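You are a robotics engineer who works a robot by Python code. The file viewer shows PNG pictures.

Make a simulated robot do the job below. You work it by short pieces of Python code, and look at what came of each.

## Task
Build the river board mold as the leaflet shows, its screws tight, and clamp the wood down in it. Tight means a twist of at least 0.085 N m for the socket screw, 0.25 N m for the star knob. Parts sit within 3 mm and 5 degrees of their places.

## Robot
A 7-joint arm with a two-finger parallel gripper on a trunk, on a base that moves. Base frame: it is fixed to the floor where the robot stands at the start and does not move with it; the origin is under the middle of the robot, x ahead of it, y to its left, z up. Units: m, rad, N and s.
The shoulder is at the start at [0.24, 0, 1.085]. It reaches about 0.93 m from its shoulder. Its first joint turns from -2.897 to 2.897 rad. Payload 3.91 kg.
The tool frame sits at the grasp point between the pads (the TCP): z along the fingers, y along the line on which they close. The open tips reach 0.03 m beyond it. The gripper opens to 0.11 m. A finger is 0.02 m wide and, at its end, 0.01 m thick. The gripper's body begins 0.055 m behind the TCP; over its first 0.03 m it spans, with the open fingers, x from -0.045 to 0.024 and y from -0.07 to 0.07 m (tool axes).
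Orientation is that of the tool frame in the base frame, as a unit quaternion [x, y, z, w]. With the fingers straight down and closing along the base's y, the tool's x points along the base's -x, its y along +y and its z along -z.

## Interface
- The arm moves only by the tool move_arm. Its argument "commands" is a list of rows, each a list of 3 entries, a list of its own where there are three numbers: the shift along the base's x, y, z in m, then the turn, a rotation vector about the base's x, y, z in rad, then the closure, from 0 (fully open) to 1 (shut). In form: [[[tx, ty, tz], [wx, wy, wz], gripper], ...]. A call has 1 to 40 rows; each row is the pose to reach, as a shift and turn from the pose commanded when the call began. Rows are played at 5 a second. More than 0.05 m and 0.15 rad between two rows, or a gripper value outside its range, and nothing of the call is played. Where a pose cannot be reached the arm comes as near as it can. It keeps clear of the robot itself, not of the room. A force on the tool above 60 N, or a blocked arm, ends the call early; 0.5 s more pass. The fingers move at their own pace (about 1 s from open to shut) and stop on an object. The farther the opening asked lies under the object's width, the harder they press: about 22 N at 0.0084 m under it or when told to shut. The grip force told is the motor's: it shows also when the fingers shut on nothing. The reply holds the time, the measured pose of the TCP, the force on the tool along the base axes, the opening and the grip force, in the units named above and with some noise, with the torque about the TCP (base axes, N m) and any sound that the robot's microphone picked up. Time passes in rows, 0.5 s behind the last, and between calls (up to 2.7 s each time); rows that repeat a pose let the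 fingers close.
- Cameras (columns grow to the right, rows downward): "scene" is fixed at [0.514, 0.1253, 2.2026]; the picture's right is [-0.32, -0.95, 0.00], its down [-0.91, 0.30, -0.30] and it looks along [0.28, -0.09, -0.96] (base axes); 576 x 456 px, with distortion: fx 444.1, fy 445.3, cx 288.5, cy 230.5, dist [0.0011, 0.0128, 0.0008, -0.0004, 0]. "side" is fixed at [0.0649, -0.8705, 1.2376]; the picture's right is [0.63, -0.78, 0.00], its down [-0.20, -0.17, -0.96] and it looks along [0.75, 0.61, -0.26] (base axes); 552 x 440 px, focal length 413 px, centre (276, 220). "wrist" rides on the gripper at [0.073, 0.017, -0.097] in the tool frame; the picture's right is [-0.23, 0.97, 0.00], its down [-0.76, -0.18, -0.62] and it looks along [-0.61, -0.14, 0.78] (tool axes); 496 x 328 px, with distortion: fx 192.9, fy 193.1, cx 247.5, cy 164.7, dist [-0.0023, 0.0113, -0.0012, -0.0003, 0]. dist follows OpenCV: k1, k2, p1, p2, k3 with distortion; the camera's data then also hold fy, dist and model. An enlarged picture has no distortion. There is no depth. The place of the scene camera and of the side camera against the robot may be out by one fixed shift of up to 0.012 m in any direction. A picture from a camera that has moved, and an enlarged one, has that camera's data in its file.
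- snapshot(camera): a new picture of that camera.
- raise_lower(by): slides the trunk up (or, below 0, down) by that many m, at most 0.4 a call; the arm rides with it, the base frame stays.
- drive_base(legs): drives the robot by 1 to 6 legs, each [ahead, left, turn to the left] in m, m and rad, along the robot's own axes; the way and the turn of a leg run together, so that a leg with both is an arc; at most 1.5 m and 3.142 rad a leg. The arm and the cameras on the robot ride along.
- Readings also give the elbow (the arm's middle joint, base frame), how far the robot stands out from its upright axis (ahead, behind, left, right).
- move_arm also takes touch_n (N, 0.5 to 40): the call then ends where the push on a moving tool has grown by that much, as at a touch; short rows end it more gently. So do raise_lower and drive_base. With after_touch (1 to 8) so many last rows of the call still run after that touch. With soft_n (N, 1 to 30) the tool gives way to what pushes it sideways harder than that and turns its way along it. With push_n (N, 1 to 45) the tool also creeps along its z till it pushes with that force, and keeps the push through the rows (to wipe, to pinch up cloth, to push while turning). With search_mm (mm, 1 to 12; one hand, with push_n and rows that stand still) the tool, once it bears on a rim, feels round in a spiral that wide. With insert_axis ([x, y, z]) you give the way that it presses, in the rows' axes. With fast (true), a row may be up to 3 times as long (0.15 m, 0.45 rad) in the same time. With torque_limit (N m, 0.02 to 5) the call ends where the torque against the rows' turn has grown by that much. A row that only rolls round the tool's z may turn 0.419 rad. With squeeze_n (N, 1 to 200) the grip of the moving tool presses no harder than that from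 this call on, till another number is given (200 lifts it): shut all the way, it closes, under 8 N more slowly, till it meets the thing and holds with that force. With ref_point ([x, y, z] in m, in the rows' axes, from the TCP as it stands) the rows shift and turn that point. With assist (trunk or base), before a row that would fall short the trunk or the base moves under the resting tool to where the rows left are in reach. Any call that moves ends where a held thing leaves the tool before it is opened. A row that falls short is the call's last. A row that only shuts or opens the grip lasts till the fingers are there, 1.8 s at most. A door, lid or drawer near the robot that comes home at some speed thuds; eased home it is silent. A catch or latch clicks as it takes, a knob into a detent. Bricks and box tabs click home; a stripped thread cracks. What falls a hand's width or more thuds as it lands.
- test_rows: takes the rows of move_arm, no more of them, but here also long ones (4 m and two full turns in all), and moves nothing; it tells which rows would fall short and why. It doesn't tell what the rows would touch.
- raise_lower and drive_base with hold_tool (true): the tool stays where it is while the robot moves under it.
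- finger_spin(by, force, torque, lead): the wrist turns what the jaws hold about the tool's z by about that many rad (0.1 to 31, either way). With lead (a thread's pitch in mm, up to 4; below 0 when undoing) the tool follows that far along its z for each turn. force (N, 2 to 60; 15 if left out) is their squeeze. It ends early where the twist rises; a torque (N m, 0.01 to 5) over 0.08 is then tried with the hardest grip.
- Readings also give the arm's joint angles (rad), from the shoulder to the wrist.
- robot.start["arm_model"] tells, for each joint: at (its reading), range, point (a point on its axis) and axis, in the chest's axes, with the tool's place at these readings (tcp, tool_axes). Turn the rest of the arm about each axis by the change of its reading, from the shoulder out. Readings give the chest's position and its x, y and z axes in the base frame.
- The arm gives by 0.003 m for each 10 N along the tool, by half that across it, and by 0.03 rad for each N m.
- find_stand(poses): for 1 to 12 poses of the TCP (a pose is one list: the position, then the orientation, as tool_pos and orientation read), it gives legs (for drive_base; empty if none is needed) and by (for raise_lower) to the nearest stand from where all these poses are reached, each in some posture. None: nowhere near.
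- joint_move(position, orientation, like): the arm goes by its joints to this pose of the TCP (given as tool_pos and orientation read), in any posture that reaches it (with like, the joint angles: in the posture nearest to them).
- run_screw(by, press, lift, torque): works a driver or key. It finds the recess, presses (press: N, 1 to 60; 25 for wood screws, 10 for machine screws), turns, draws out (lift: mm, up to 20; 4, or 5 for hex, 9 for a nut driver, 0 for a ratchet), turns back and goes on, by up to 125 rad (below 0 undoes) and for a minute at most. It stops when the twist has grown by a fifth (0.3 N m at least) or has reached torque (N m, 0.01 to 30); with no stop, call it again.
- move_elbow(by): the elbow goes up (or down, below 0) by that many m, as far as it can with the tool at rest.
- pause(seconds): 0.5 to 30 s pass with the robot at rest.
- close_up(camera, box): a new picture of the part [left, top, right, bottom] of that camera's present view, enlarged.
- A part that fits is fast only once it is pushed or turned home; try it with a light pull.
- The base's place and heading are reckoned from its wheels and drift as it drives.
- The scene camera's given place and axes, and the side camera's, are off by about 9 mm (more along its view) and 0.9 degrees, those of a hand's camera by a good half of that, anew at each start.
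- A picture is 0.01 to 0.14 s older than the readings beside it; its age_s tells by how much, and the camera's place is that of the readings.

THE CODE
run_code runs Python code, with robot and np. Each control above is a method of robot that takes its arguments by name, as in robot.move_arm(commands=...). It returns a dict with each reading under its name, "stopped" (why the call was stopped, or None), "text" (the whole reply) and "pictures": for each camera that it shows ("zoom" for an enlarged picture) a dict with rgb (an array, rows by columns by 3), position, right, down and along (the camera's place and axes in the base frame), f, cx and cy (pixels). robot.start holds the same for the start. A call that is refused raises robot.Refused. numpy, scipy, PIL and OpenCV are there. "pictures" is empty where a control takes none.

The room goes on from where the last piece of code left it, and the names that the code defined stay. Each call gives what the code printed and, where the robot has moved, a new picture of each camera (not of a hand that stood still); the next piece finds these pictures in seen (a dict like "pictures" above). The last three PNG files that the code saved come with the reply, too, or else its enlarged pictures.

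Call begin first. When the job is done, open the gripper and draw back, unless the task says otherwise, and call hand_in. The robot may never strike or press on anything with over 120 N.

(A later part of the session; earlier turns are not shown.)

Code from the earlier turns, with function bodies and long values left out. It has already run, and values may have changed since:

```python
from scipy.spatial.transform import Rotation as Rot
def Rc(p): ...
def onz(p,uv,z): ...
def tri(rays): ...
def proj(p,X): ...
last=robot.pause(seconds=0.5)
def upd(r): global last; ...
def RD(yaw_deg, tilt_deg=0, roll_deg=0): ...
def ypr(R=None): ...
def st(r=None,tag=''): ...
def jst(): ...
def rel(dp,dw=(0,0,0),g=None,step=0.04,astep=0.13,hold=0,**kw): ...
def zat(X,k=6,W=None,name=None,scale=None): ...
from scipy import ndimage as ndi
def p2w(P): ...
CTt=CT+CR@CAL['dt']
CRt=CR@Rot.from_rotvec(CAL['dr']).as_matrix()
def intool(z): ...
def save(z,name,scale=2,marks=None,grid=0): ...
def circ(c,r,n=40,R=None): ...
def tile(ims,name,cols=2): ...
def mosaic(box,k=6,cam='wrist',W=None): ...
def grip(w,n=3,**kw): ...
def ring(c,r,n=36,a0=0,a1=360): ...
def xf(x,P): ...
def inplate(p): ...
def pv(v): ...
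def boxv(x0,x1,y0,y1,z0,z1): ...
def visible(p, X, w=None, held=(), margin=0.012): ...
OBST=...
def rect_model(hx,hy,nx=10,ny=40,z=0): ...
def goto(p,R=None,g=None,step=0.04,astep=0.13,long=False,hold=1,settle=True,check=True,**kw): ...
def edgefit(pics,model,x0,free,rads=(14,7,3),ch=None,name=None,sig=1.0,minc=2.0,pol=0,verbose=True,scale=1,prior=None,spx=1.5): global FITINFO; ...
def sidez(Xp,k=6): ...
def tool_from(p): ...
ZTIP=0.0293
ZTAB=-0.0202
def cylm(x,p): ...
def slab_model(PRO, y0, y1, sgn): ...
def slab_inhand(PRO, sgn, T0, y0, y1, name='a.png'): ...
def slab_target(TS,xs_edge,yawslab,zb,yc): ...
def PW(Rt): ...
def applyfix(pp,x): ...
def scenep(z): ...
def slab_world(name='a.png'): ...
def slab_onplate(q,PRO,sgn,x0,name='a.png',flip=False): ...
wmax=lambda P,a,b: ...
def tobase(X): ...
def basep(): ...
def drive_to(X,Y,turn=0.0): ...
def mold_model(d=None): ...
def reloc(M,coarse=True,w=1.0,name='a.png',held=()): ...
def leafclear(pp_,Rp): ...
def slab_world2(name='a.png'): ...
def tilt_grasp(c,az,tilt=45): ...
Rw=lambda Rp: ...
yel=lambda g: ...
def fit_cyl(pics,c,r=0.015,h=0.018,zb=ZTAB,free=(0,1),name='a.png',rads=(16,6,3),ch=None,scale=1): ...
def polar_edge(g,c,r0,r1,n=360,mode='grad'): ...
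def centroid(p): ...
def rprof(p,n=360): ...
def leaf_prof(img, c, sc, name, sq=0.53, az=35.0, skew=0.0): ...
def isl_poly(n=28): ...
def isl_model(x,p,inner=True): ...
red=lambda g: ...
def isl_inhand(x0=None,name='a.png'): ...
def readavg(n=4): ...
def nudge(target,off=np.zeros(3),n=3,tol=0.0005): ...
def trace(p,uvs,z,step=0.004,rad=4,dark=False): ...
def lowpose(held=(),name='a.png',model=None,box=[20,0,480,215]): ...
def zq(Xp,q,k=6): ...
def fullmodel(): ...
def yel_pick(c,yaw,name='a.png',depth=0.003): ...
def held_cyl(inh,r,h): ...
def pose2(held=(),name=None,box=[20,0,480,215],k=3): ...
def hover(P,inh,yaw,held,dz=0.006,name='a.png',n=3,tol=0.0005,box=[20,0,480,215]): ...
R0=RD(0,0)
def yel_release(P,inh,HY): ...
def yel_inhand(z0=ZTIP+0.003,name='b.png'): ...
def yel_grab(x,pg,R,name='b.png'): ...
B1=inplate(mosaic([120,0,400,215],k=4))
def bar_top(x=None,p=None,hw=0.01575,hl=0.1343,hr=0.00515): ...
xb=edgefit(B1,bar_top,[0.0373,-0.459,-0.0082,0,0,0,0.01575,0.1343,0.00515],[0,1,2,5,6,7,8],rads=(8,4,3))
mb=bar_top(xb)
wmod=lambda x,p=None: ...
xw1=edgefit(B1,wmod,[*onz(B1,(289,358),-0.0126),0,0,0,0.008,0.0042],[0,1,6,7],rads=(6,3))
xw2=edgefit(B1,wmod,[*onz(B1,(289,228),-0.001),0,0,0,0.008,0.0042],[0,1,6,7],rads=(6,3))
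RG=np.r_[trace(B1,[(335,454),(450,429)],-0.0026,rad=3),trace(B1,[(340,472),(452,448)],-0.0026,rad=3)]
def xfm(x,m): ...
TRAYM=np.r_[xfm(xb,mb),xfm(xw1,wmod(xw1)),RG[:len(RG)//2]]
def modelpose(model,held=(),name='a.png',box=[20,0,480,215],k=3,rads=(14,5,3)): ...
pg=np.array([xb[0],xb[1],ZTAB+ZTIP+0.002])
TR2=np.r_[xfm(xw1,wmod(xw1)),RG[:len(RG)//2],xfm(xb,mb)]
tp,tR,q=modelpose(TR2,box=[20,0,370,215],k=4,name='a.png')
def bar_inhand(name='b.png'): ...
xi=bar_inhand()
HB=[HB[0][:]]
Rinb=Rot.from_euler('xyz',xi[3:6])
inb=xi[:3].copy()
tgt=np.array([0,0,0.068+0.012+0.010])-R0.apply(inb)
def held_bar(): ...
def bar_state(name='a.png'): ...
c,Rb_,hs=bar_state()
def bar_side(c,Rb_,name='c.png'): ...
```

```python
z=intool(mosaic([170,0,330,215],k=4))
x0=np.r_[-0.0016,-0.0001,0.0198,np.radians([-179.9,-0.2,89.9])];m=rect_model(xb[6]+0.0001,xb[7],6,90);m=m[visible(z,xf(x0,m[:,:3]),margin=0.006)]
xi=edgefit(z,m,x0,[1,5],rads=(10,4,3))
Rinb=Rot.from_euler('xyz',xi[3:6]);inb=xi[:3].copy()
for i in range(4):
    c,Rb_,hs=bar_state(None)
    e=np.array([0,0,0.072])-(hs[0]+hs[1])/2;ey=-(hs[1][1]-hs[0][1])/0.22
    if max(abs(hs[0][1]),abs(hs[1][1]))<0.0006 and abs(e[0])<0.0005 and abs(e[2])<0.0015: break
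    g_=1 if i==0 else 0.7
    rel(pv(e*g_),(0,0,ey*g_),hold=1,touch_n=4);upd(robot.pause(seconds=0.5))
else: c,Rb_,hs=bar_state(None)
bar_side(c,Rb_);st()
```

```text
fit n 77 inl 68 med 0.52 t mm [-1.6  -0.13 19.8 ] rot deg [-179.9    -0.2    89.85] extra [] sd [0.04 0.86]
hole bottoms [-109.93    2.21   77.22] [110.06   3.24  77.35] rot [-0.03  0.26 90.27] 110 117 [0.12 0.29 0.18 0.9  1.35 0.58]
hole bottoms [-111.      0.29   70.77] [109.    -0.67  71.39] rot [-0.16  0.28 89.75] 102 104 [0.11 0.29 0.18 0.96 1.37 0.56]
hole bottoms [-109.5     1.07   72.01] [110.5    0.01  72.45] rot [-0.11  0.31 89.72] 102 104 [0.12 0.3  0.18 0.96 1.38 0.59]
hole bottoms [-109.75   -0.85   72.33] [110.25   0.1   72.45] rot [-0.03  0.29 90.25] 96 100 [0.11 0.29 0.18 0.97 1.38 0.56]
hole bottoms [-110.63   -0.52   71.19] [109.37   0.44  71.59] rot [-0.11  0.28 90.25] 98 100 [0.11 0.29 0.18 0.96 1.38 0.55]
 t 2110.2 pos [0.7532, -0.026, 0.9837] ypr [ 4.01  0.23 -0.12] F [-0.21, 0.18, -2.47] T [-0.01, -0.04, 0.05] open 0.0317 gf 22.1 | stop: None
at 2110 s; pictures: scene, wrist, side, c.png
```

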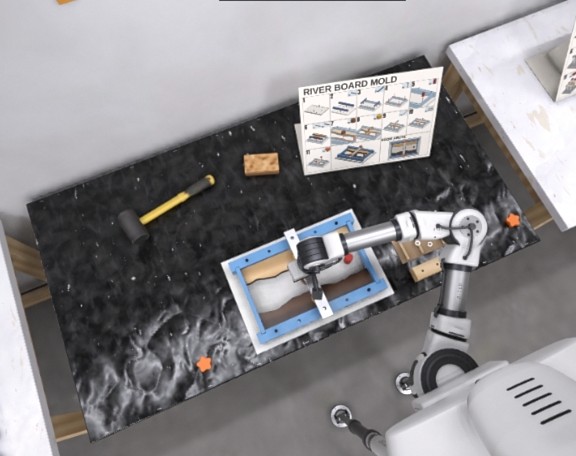

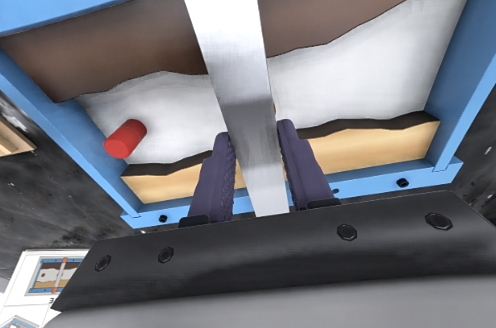

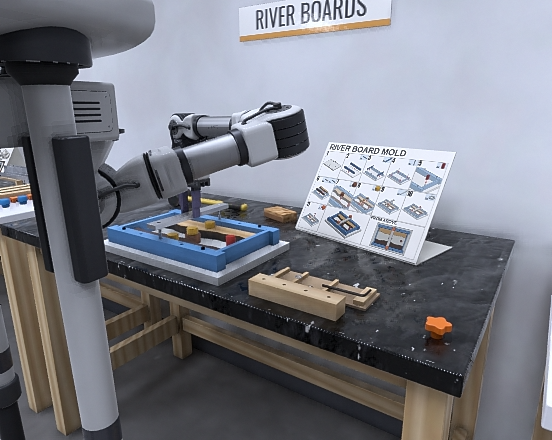

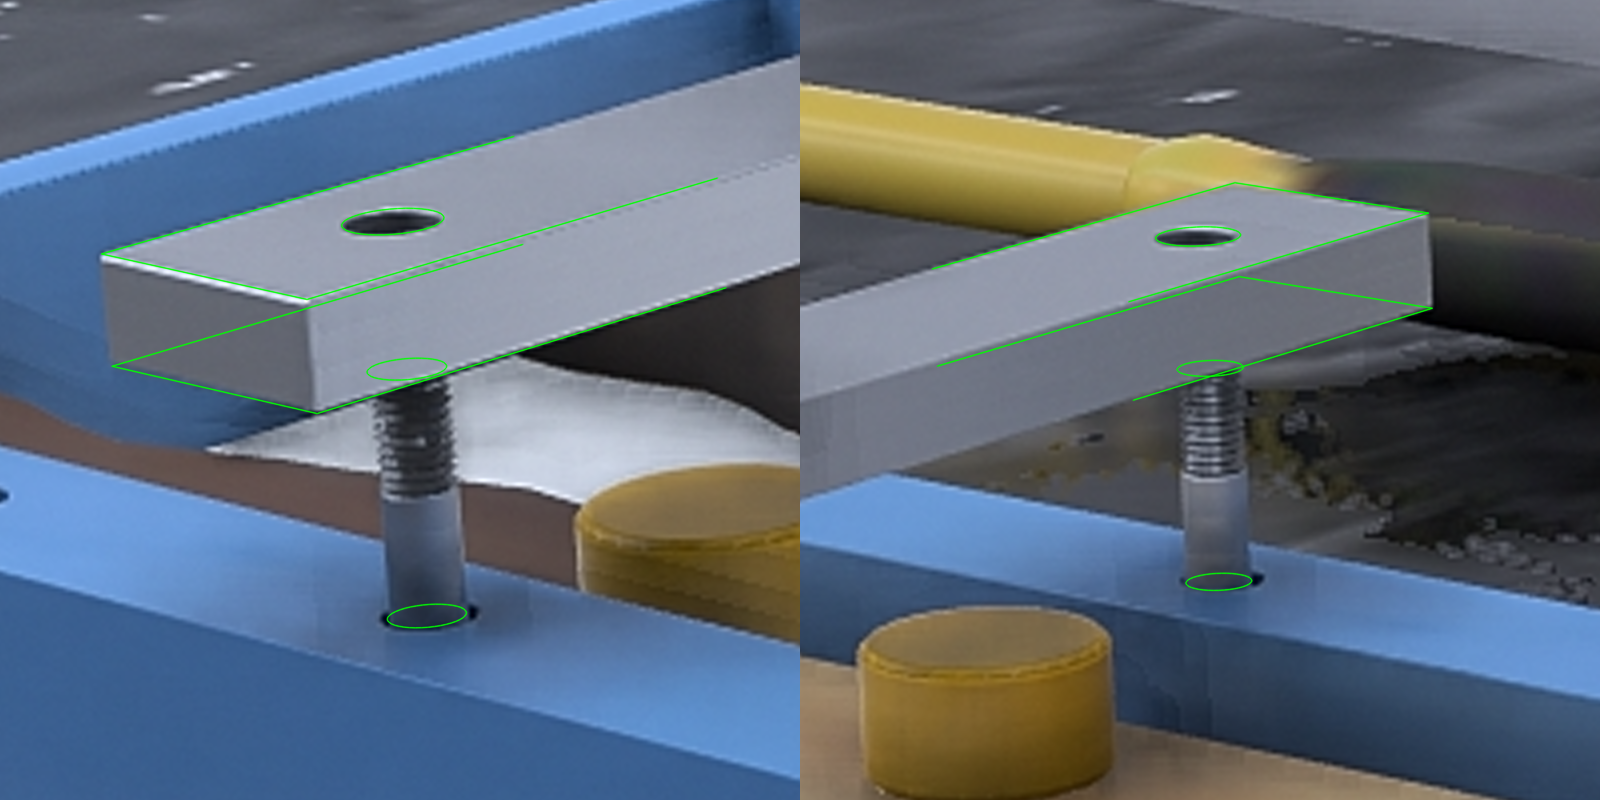

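```python
r=rel(pv((0.0004,0,-0.011)),step=0.0015,touch_n=2.5,hold=1);upd(robot.pause(seconds=0.5));st()
print(r['stopped'])
c,Rb_,hs=bar_state(None);bar_side(c,Rb_)
```

```text
t 2112.6 pos [0.7543, -0.0246, 0.9746] ypr [ 4.01  0.23 -0.12] F [0.04, 0.35, -2.67] T [0.01, 0.01, 0.02] open 0.0317 gf 21.8 | stop: None 
None
hole bottoms [-109.82   -0.27   61.35] [110.17   0.64  61.91] rot [-0.15  0.34 90.23] 87 92 [0.1  0.29 0.18 1.   1.37 0.57]
at 2113 s; pictures: scene, wrist, side, c.png
```

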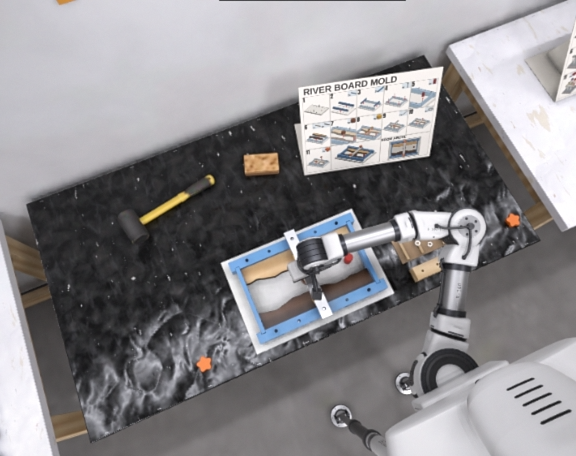

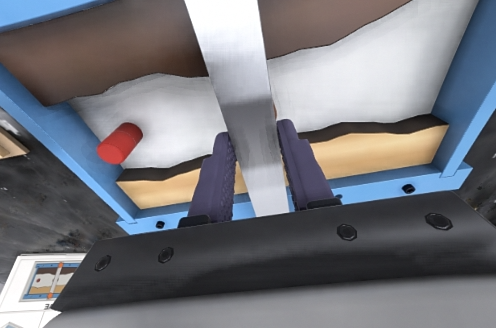

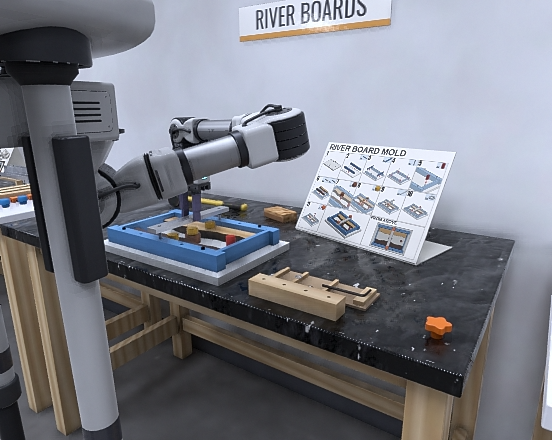

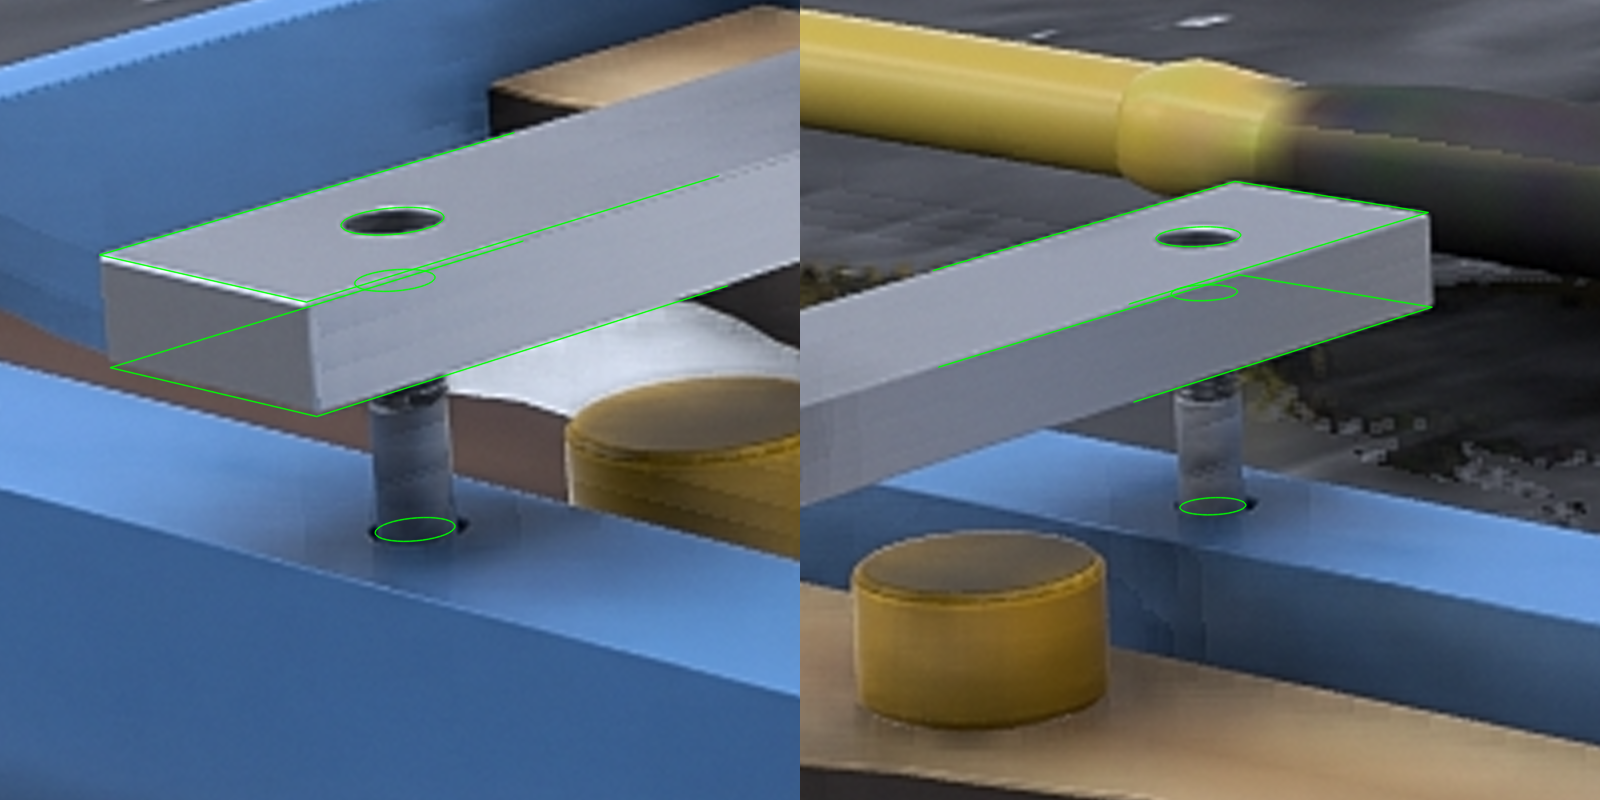

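```python
r=rel(pv((-0.0001,-0.0001,-0.0175)),step=0.0025,touch_n=3,hold=1);upd(robot.pause(seconds=0.5));st()
c,Rb_,hs=bar_state(None)
assert not r['stopped']
r=rel((0,0,-0.006),step=0.001,touch_n=4);upd(robot.pause(seconds=0.5));st();print(r['stopped'])
c,Rb_,hs=bar_state(None);bar_side(c,Rb_)
```

```text
t 2115.1 pos [0.7538, -0.0255, 0.9563] ypr [ 4.01  0.23 -0.12] F [-0.13, -0.37, -2.38] T [-0.01, 0.02, 0.01] open 0.0317 gf 22.2 | stop: None 
hole bottoms [-109.65   -0.93   43.07] [110.35  -0.06  43.31] rot [-0.06  0.33 90.23] 60 65 [0.1  0.31 0.24 1.22 1.4  0.77]
 t 2117.1 pos [0.7519, -0.025, 0.9542] ypr [ 4.01  0.23 -0.12] F [-0.17, -0.25, -2.55] T [0.01, 0.0, 0.03] open 0.0317 gf 22.0 | stop: None 
stopped in row 5: the force on the tool changed by as much as was asked; the commanded pose now lies on the row's line, as far along as the tool got
hole bottoms [-110.47   -0.49   42.3 ] [109.53   0.46  42.59] rot [-0.08  0.26 90.25] 59 65 [0.1  0.33 0.22 1.21 1.4  0.82]
at 2117 s; pictures: scene, wrist, side, c.png
```

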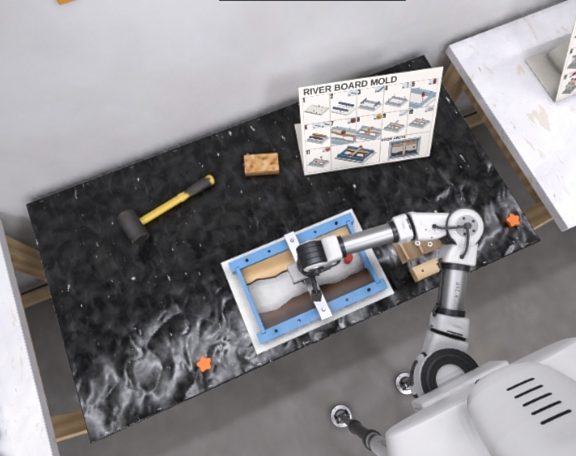

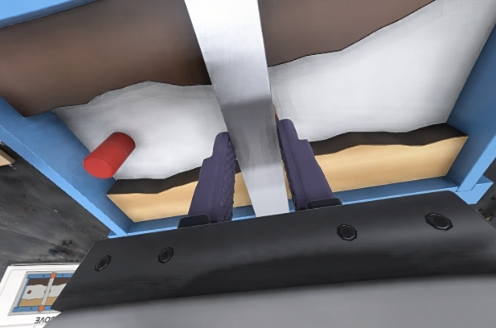

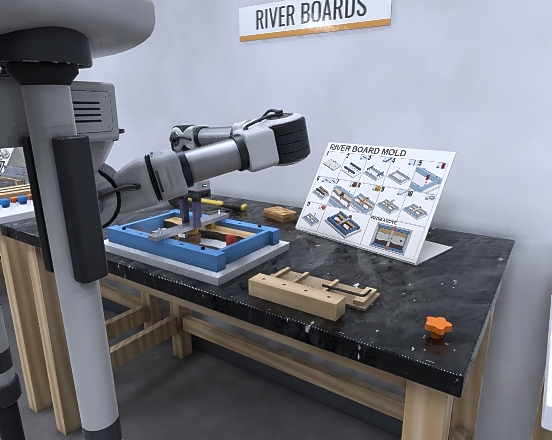

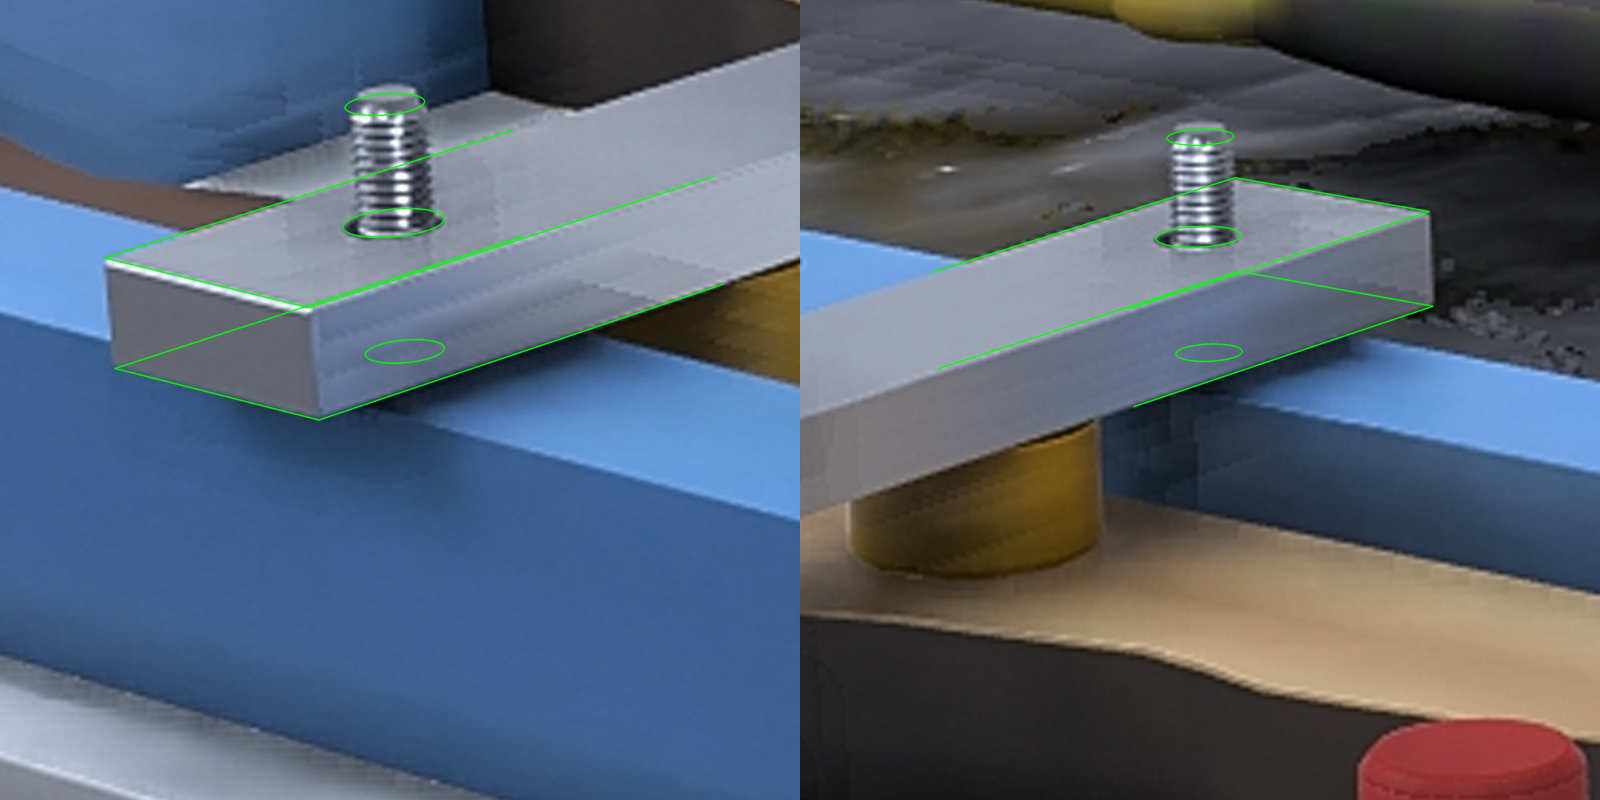

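```python
for i in range(4):
    rel(pv((0.0001,0,-0.0005)),hold=1);upd(robot.pause(seconds=0.7));st()
    if last['mean force'][2]>-1.2: break
grip(0.05,4);st()
rel((0,0,0.05),step=0.015,hold=1)
goto(p2w((0.0,0.0,0.20)),Rw(RD(0,-8)),g=0.0)
OBST.append(((-0.136,-0.017,0.04),(0.136,0.017,0.0535)))
tp,tR,q=pose2(name=None,k=4);print(FITINFO)
x0=np.array([0,0,0.053,0,0,np.pi/2]);m=mb[visible(q,xf(x0,mb[:,:3]))][:]
m=m[(abs(abs(m[:,1])-0.11)>0.007)|(abs(m[:,0])>0.01)]
xbar=edgefit(q,m,x0,[0,1,2,5],rads=(8,4,3),name='a.png')
```

```text
t 2118.2 pos [0.7519, -0.0249, 0.954] ypr [ 4.01  0.11 -0.12] F [0.23, -0.17, -0.75] T [0.04, 0.08, 0.01] open 0.0317 gf 22.2 | stop: None 
 t 2119.6 pos [0.7533, -0.0243, 0.9542] ypr [ 3.44  0.11 -0.12] F [-0.26, -0.25, 0.36] T [0.01, -0.02, 0.01] open 0.0498 gf 0.1 | stop: None 
{'n': 324, 'inl': 318, 'sd': array([0.0002, 0.0002, 0.0001, 0.0006, 0.0009, 0.0004])}
fit n 58 inl 57 med 0.29 t mm [-0.63  0.24 54.99] rot deg [ 0.   0.  89.8] extra [] sd [0.98 0.1  1.19 1.09]
at 2123 s; pictures: scene, wrist, side, a.png
```

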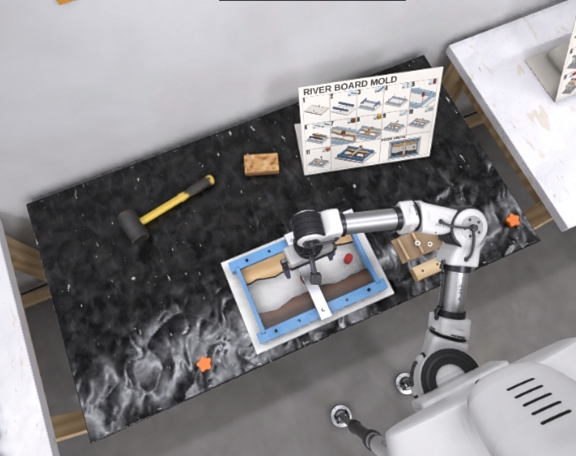

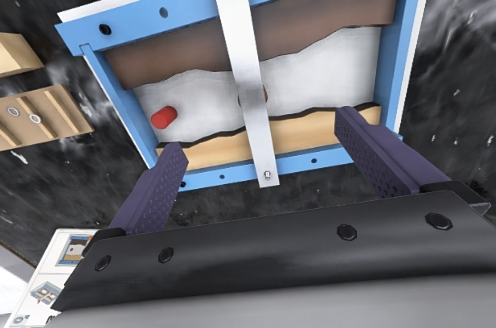

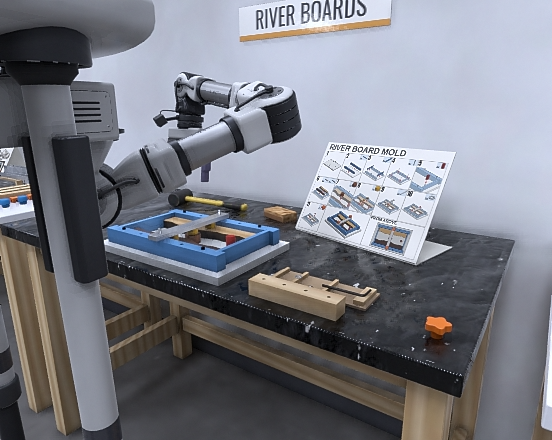

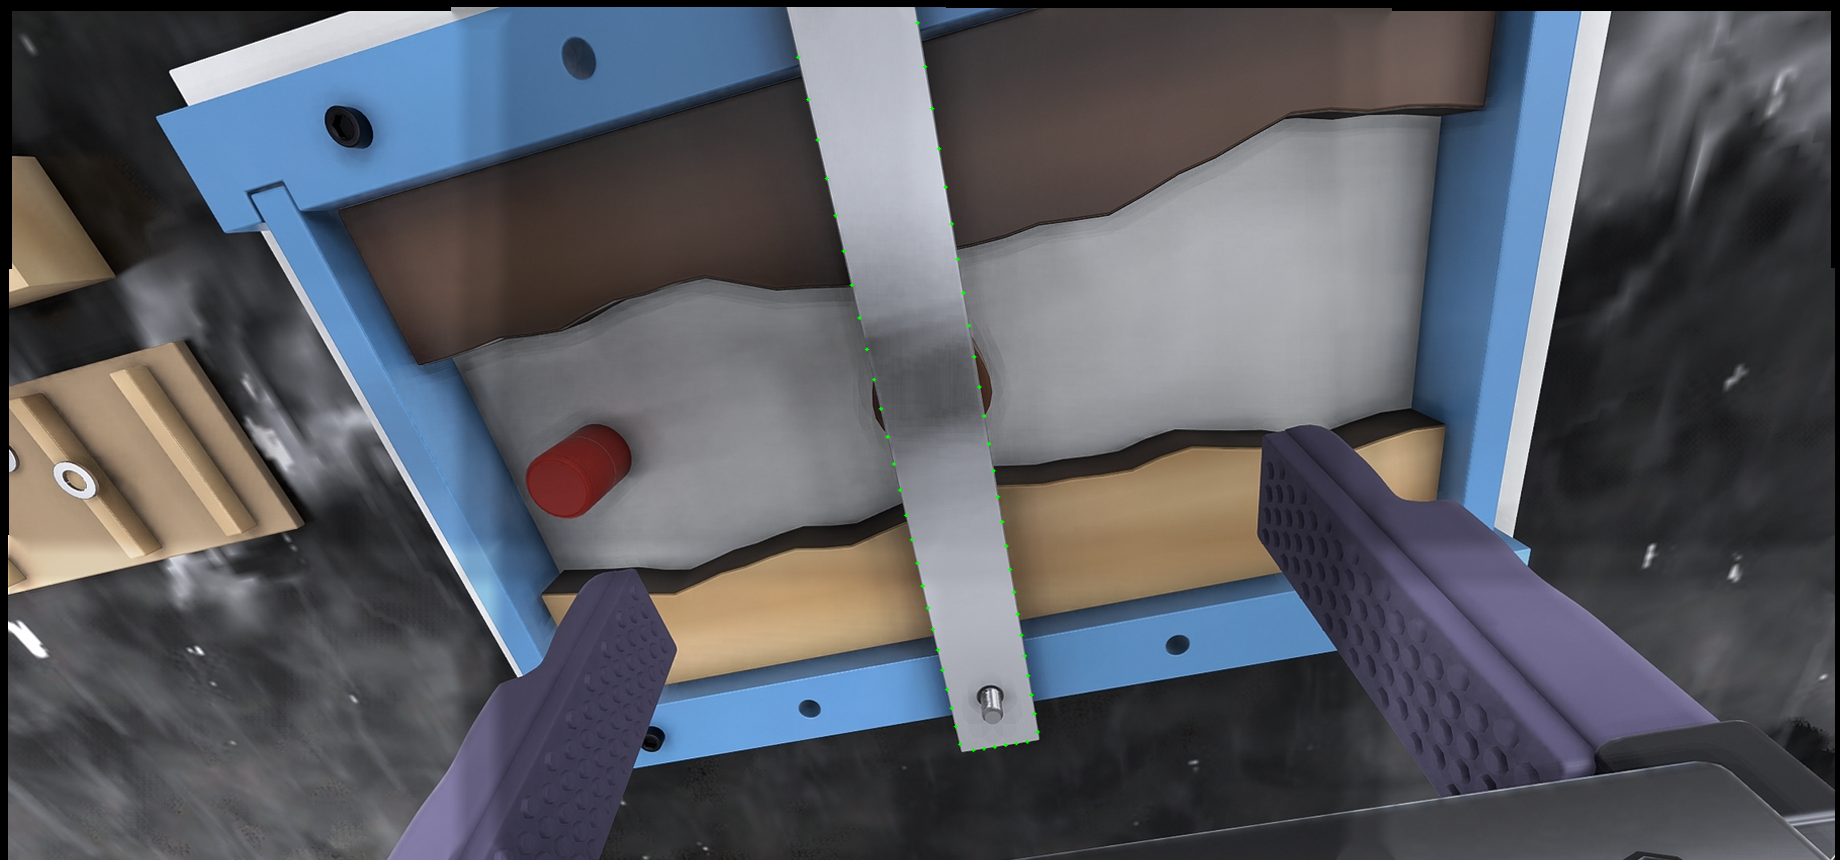

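```python
goto(p2w((-0.01,-0.18,0.17)),Rw(RD(-90,0)),g=1-0.026/0.11)
goto(p2w((-0.037,-0.359,0.13)),Rw(RD(-180,0)));jst()
W1=np.array([-0.037,-0.359,-0.001]);W2=np.array([-0.054,-0.396,-0.0126])
goto(p2w(W1+(0,0,0.06)),Rw(RD(-180,0)),step=0.02);st()
za=inplate(zat(p2w(W1),6));zb=inplate(zat(p2w(W2),6))
xa=edgefit(za,wmod,[*W1,0,0,0,0.0079,0.0044],[0,1,6,7],rads=(30,10,4,3),name='a.png',scale=3)
xb2=edgefit(zb,wmod,[*W2,0,0,0,0.0079,0.0044],[0,1,6,7],rads=(30,10,4,3),name='b.png',scale=3)
save(sidez(W1+(0,-0.02,0.005),6),'c.png',scale=2.5)
```

```text
q [1.679, 1.89, -1.412, 2.119, -1.216, 1.534, 0.478] elbow [0.4215, -0.5467, 1.2151] base [0.149, -0.2264, 0.085] trunk [-0.611, 0.071]
 t 2131.5 pos [0.7419, -0.3833, 0.9412] ypr [-176.1    -0.12   -0.11] F [-0.38, -0.38, -0.21] T [0.02, -0.02, 0.0] open 0.0265 gf 0.1 | stop: None 
fit n 21 inl 16 med 0.52 t mm [ -35.59 -359.96   -1.  ] rot deg [0. 0. 0.] extra [6.15 6.13] sd [0.07 0.16 0.09 0.1 ]
fit n 23 inl 17 med 0.65 t mm [ -52.99 -398.05  -12.6 ] rot deg [0. 0. 0.] extra [6.24 6.24] sd [0.1  0.18 0.1  0.12]
at 2132 s; pictures: scene, wrist, side, a.png, b.png, c.png
```

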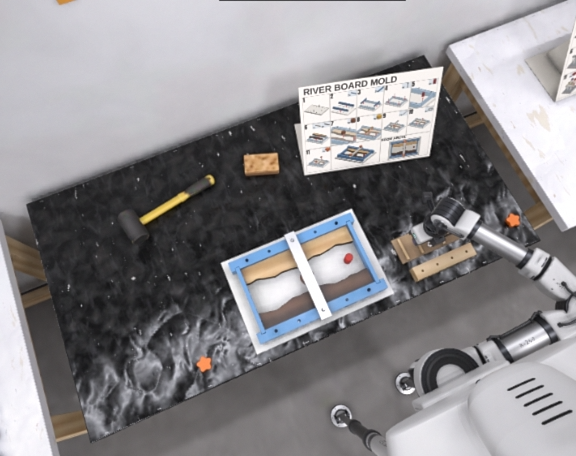

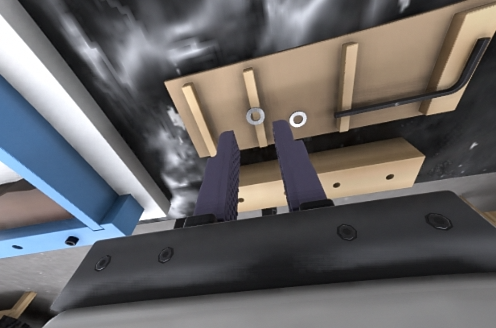

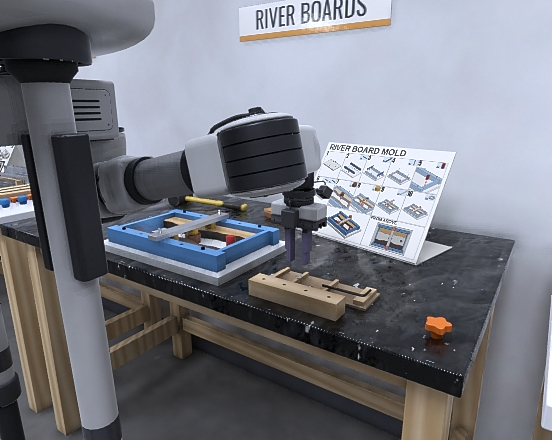

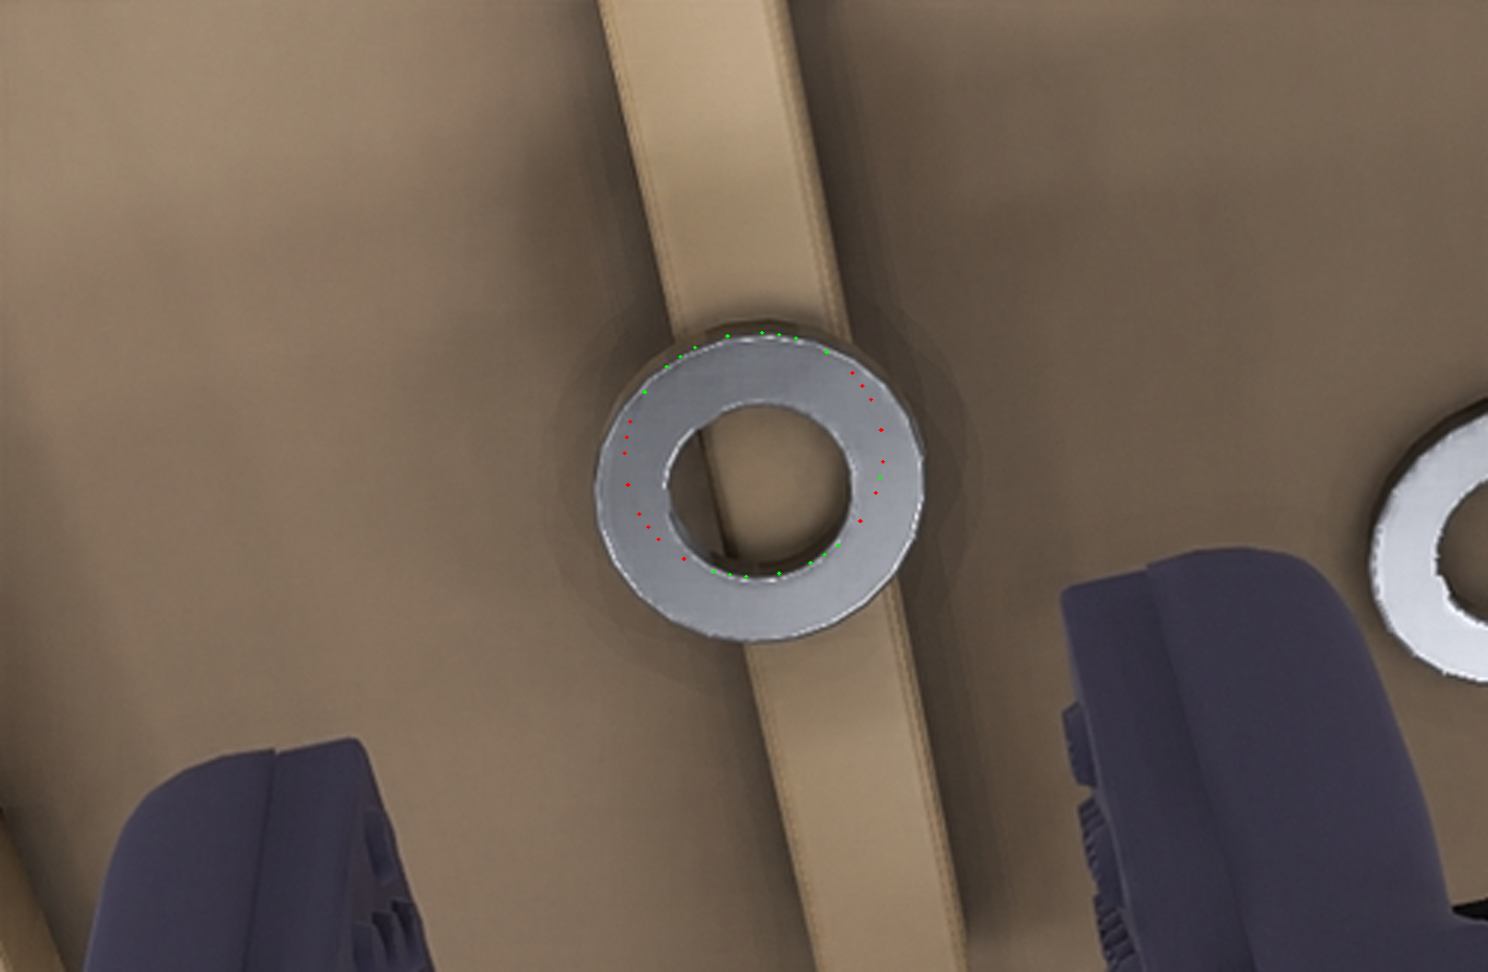

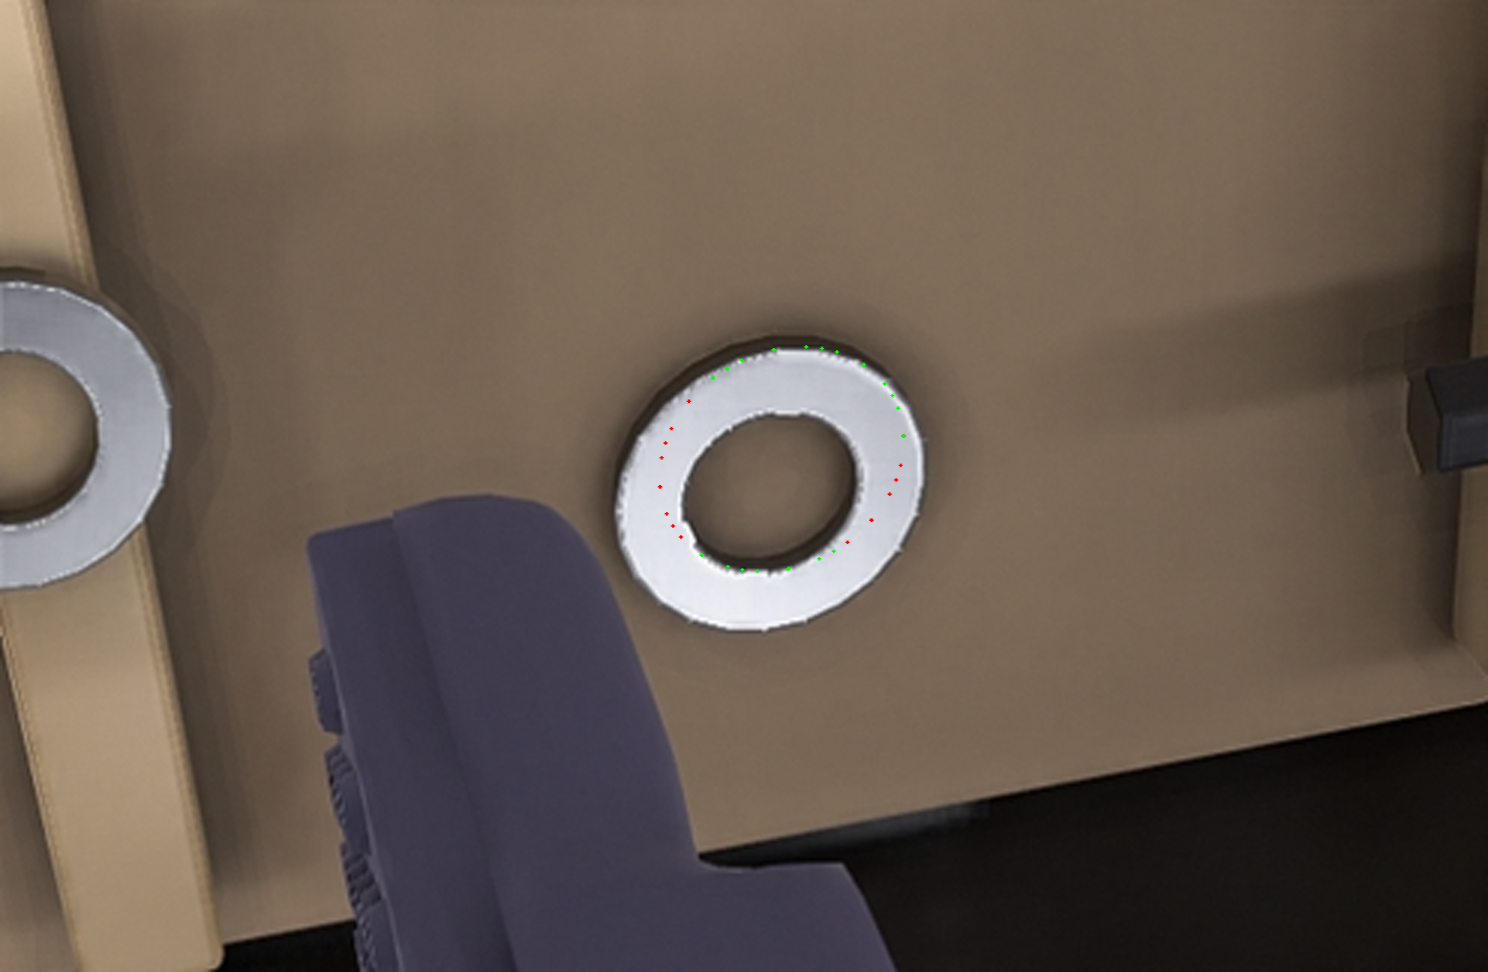

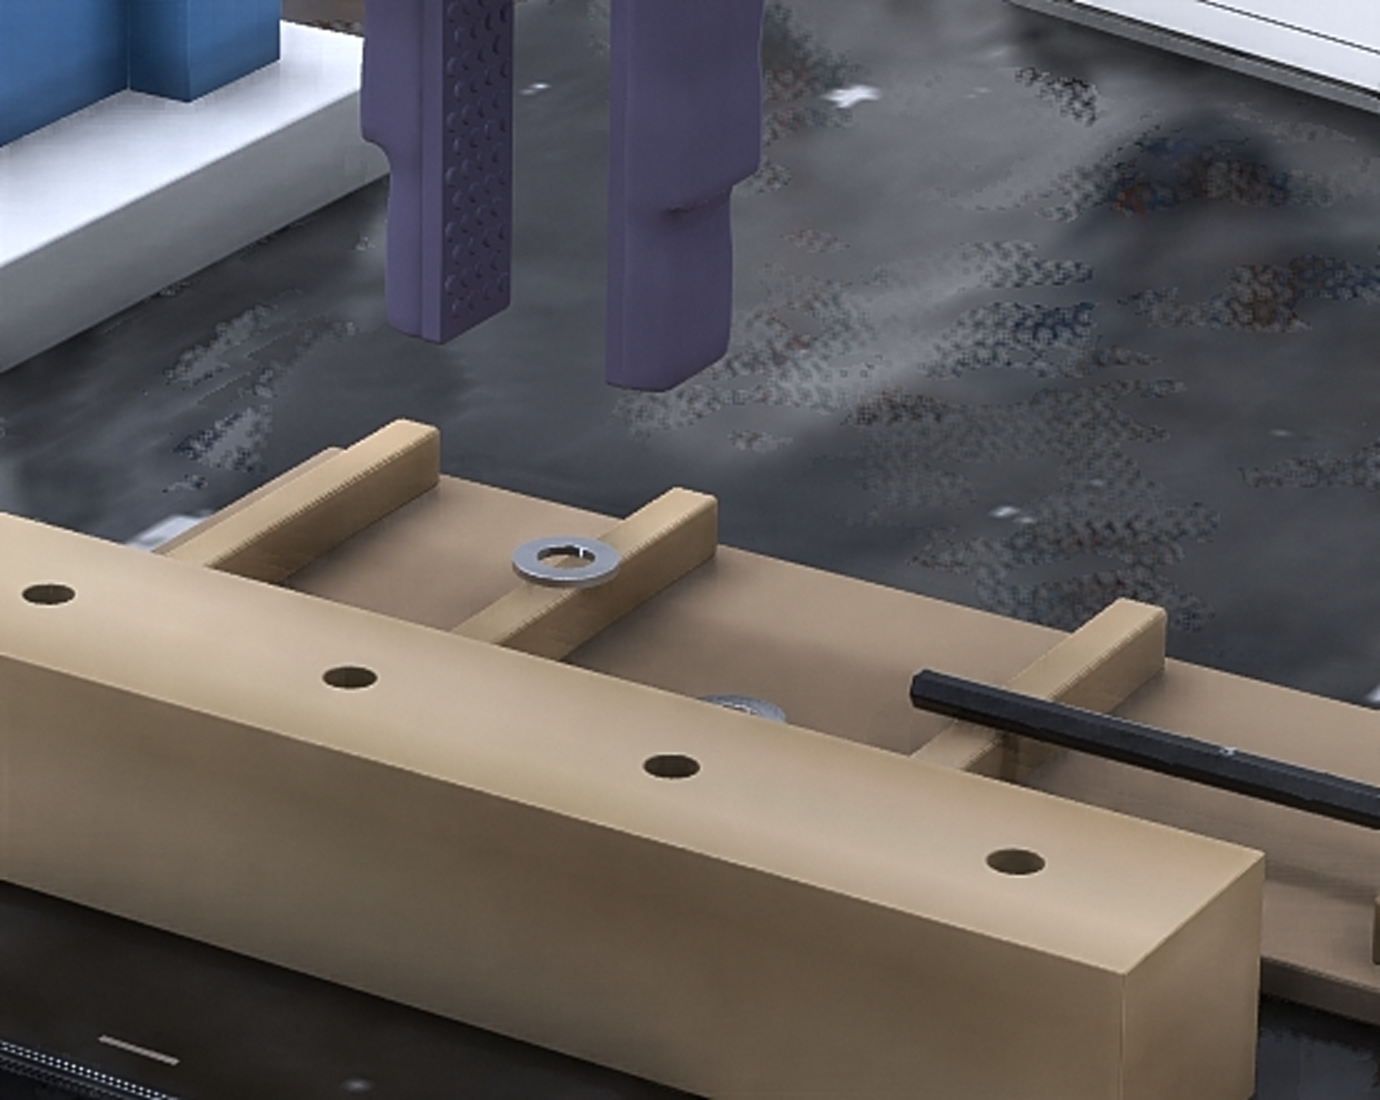

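```python
def washer_coarse(z,c,rng=0.004,R=None,ch=lambda g:g[...,2]):
    g=ndi.gaussian_filter(z['rgb'].astype(np.float32),(1,1,0));best=(-1e9,None)
    def samp(P): uv=proj(z,P);return np.stack([ndi.map_coordinates(g[...,k],[uv[:,1],uv[:,0]],order=1,mode='nearest') for k in range(3)],-1)
    A=[circ((0,0,0),r,32) for r in (0.0037,0.0051,0.0072,0.0086)]
    for dx in np.arange(-rng,rng+1e-6,0.00025):
        for dy in np.arange(-rng,rng+1e-6,0.00025):
            o=np.array(c)+(dx,dy,0);v=samp(np.vstack(A)+o).reshape(4,32,3)
            s=np.minimum(np.linalg.norm(v[1]-v[0],axis=1),60).mean()+np.minimum(np.linalg.norm(v[2]-v[3],axis=1),60).mean()-2*np.linalg.norm(v[1]-v[2],axis=1).mean()
            if s>best[0]: best=(s,o)
    return best[1]
def washer_fit(z,c,free=(0,1,6,7),name=None,ro=0.0079,ri=0.0044,rng=0.004):
    o=washer_coarse(z,c,rng)
    return edgefit(z,wmod,[*o,0,0,0,ro,ri],free,rads=(5,3,2.5),name=name,scale=3,ch=lambda g:g[...,2])
xa=washer_fit(za,W1,name='a.png');xb2=washer_fit(zb,W2,name='b.png')
for c_,x_,xw in ((W1,xa,xw1*0+xw2),(W2,xb2,xw1)):
    print(tri([(B1['position'],(xw[:3]-B1['position'])/np.linalg.norm(xw[:3]-B1['position'])),(za['position'],(x_[:3]-za['position'])/np.linalg.norm(x_[:3]-za['position']))]))
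print(tool_from(za)[0])
```

```text
fit n 40 inl 40 med 0.24 t mm [ -37.41 -359.88   -1.  ] rot deg [0. 0. 0.] extra [7.87 4.42] sd [0.05 0.05 0.05 0.06]
fit n 40 inl 40 med 0.21 t mm [ -54.67 -397.41  -12.6 ] rot deg [0. 0. 0.] extra [7.83 4.53] sd [0.06 0.06 0.05 0.07]
(array([-0.0357, -0.3599,  0.003 ]), [0.000289608688773721, 0.00028960868877374925])
(array([-0.052 , -0.3963, -0.0072]), [0.00022141479440611795, 0.00022141479440623068])
[-0.0384 -0.3584  0.0607]
at 2132 s; pictures: a.png, b.png
```

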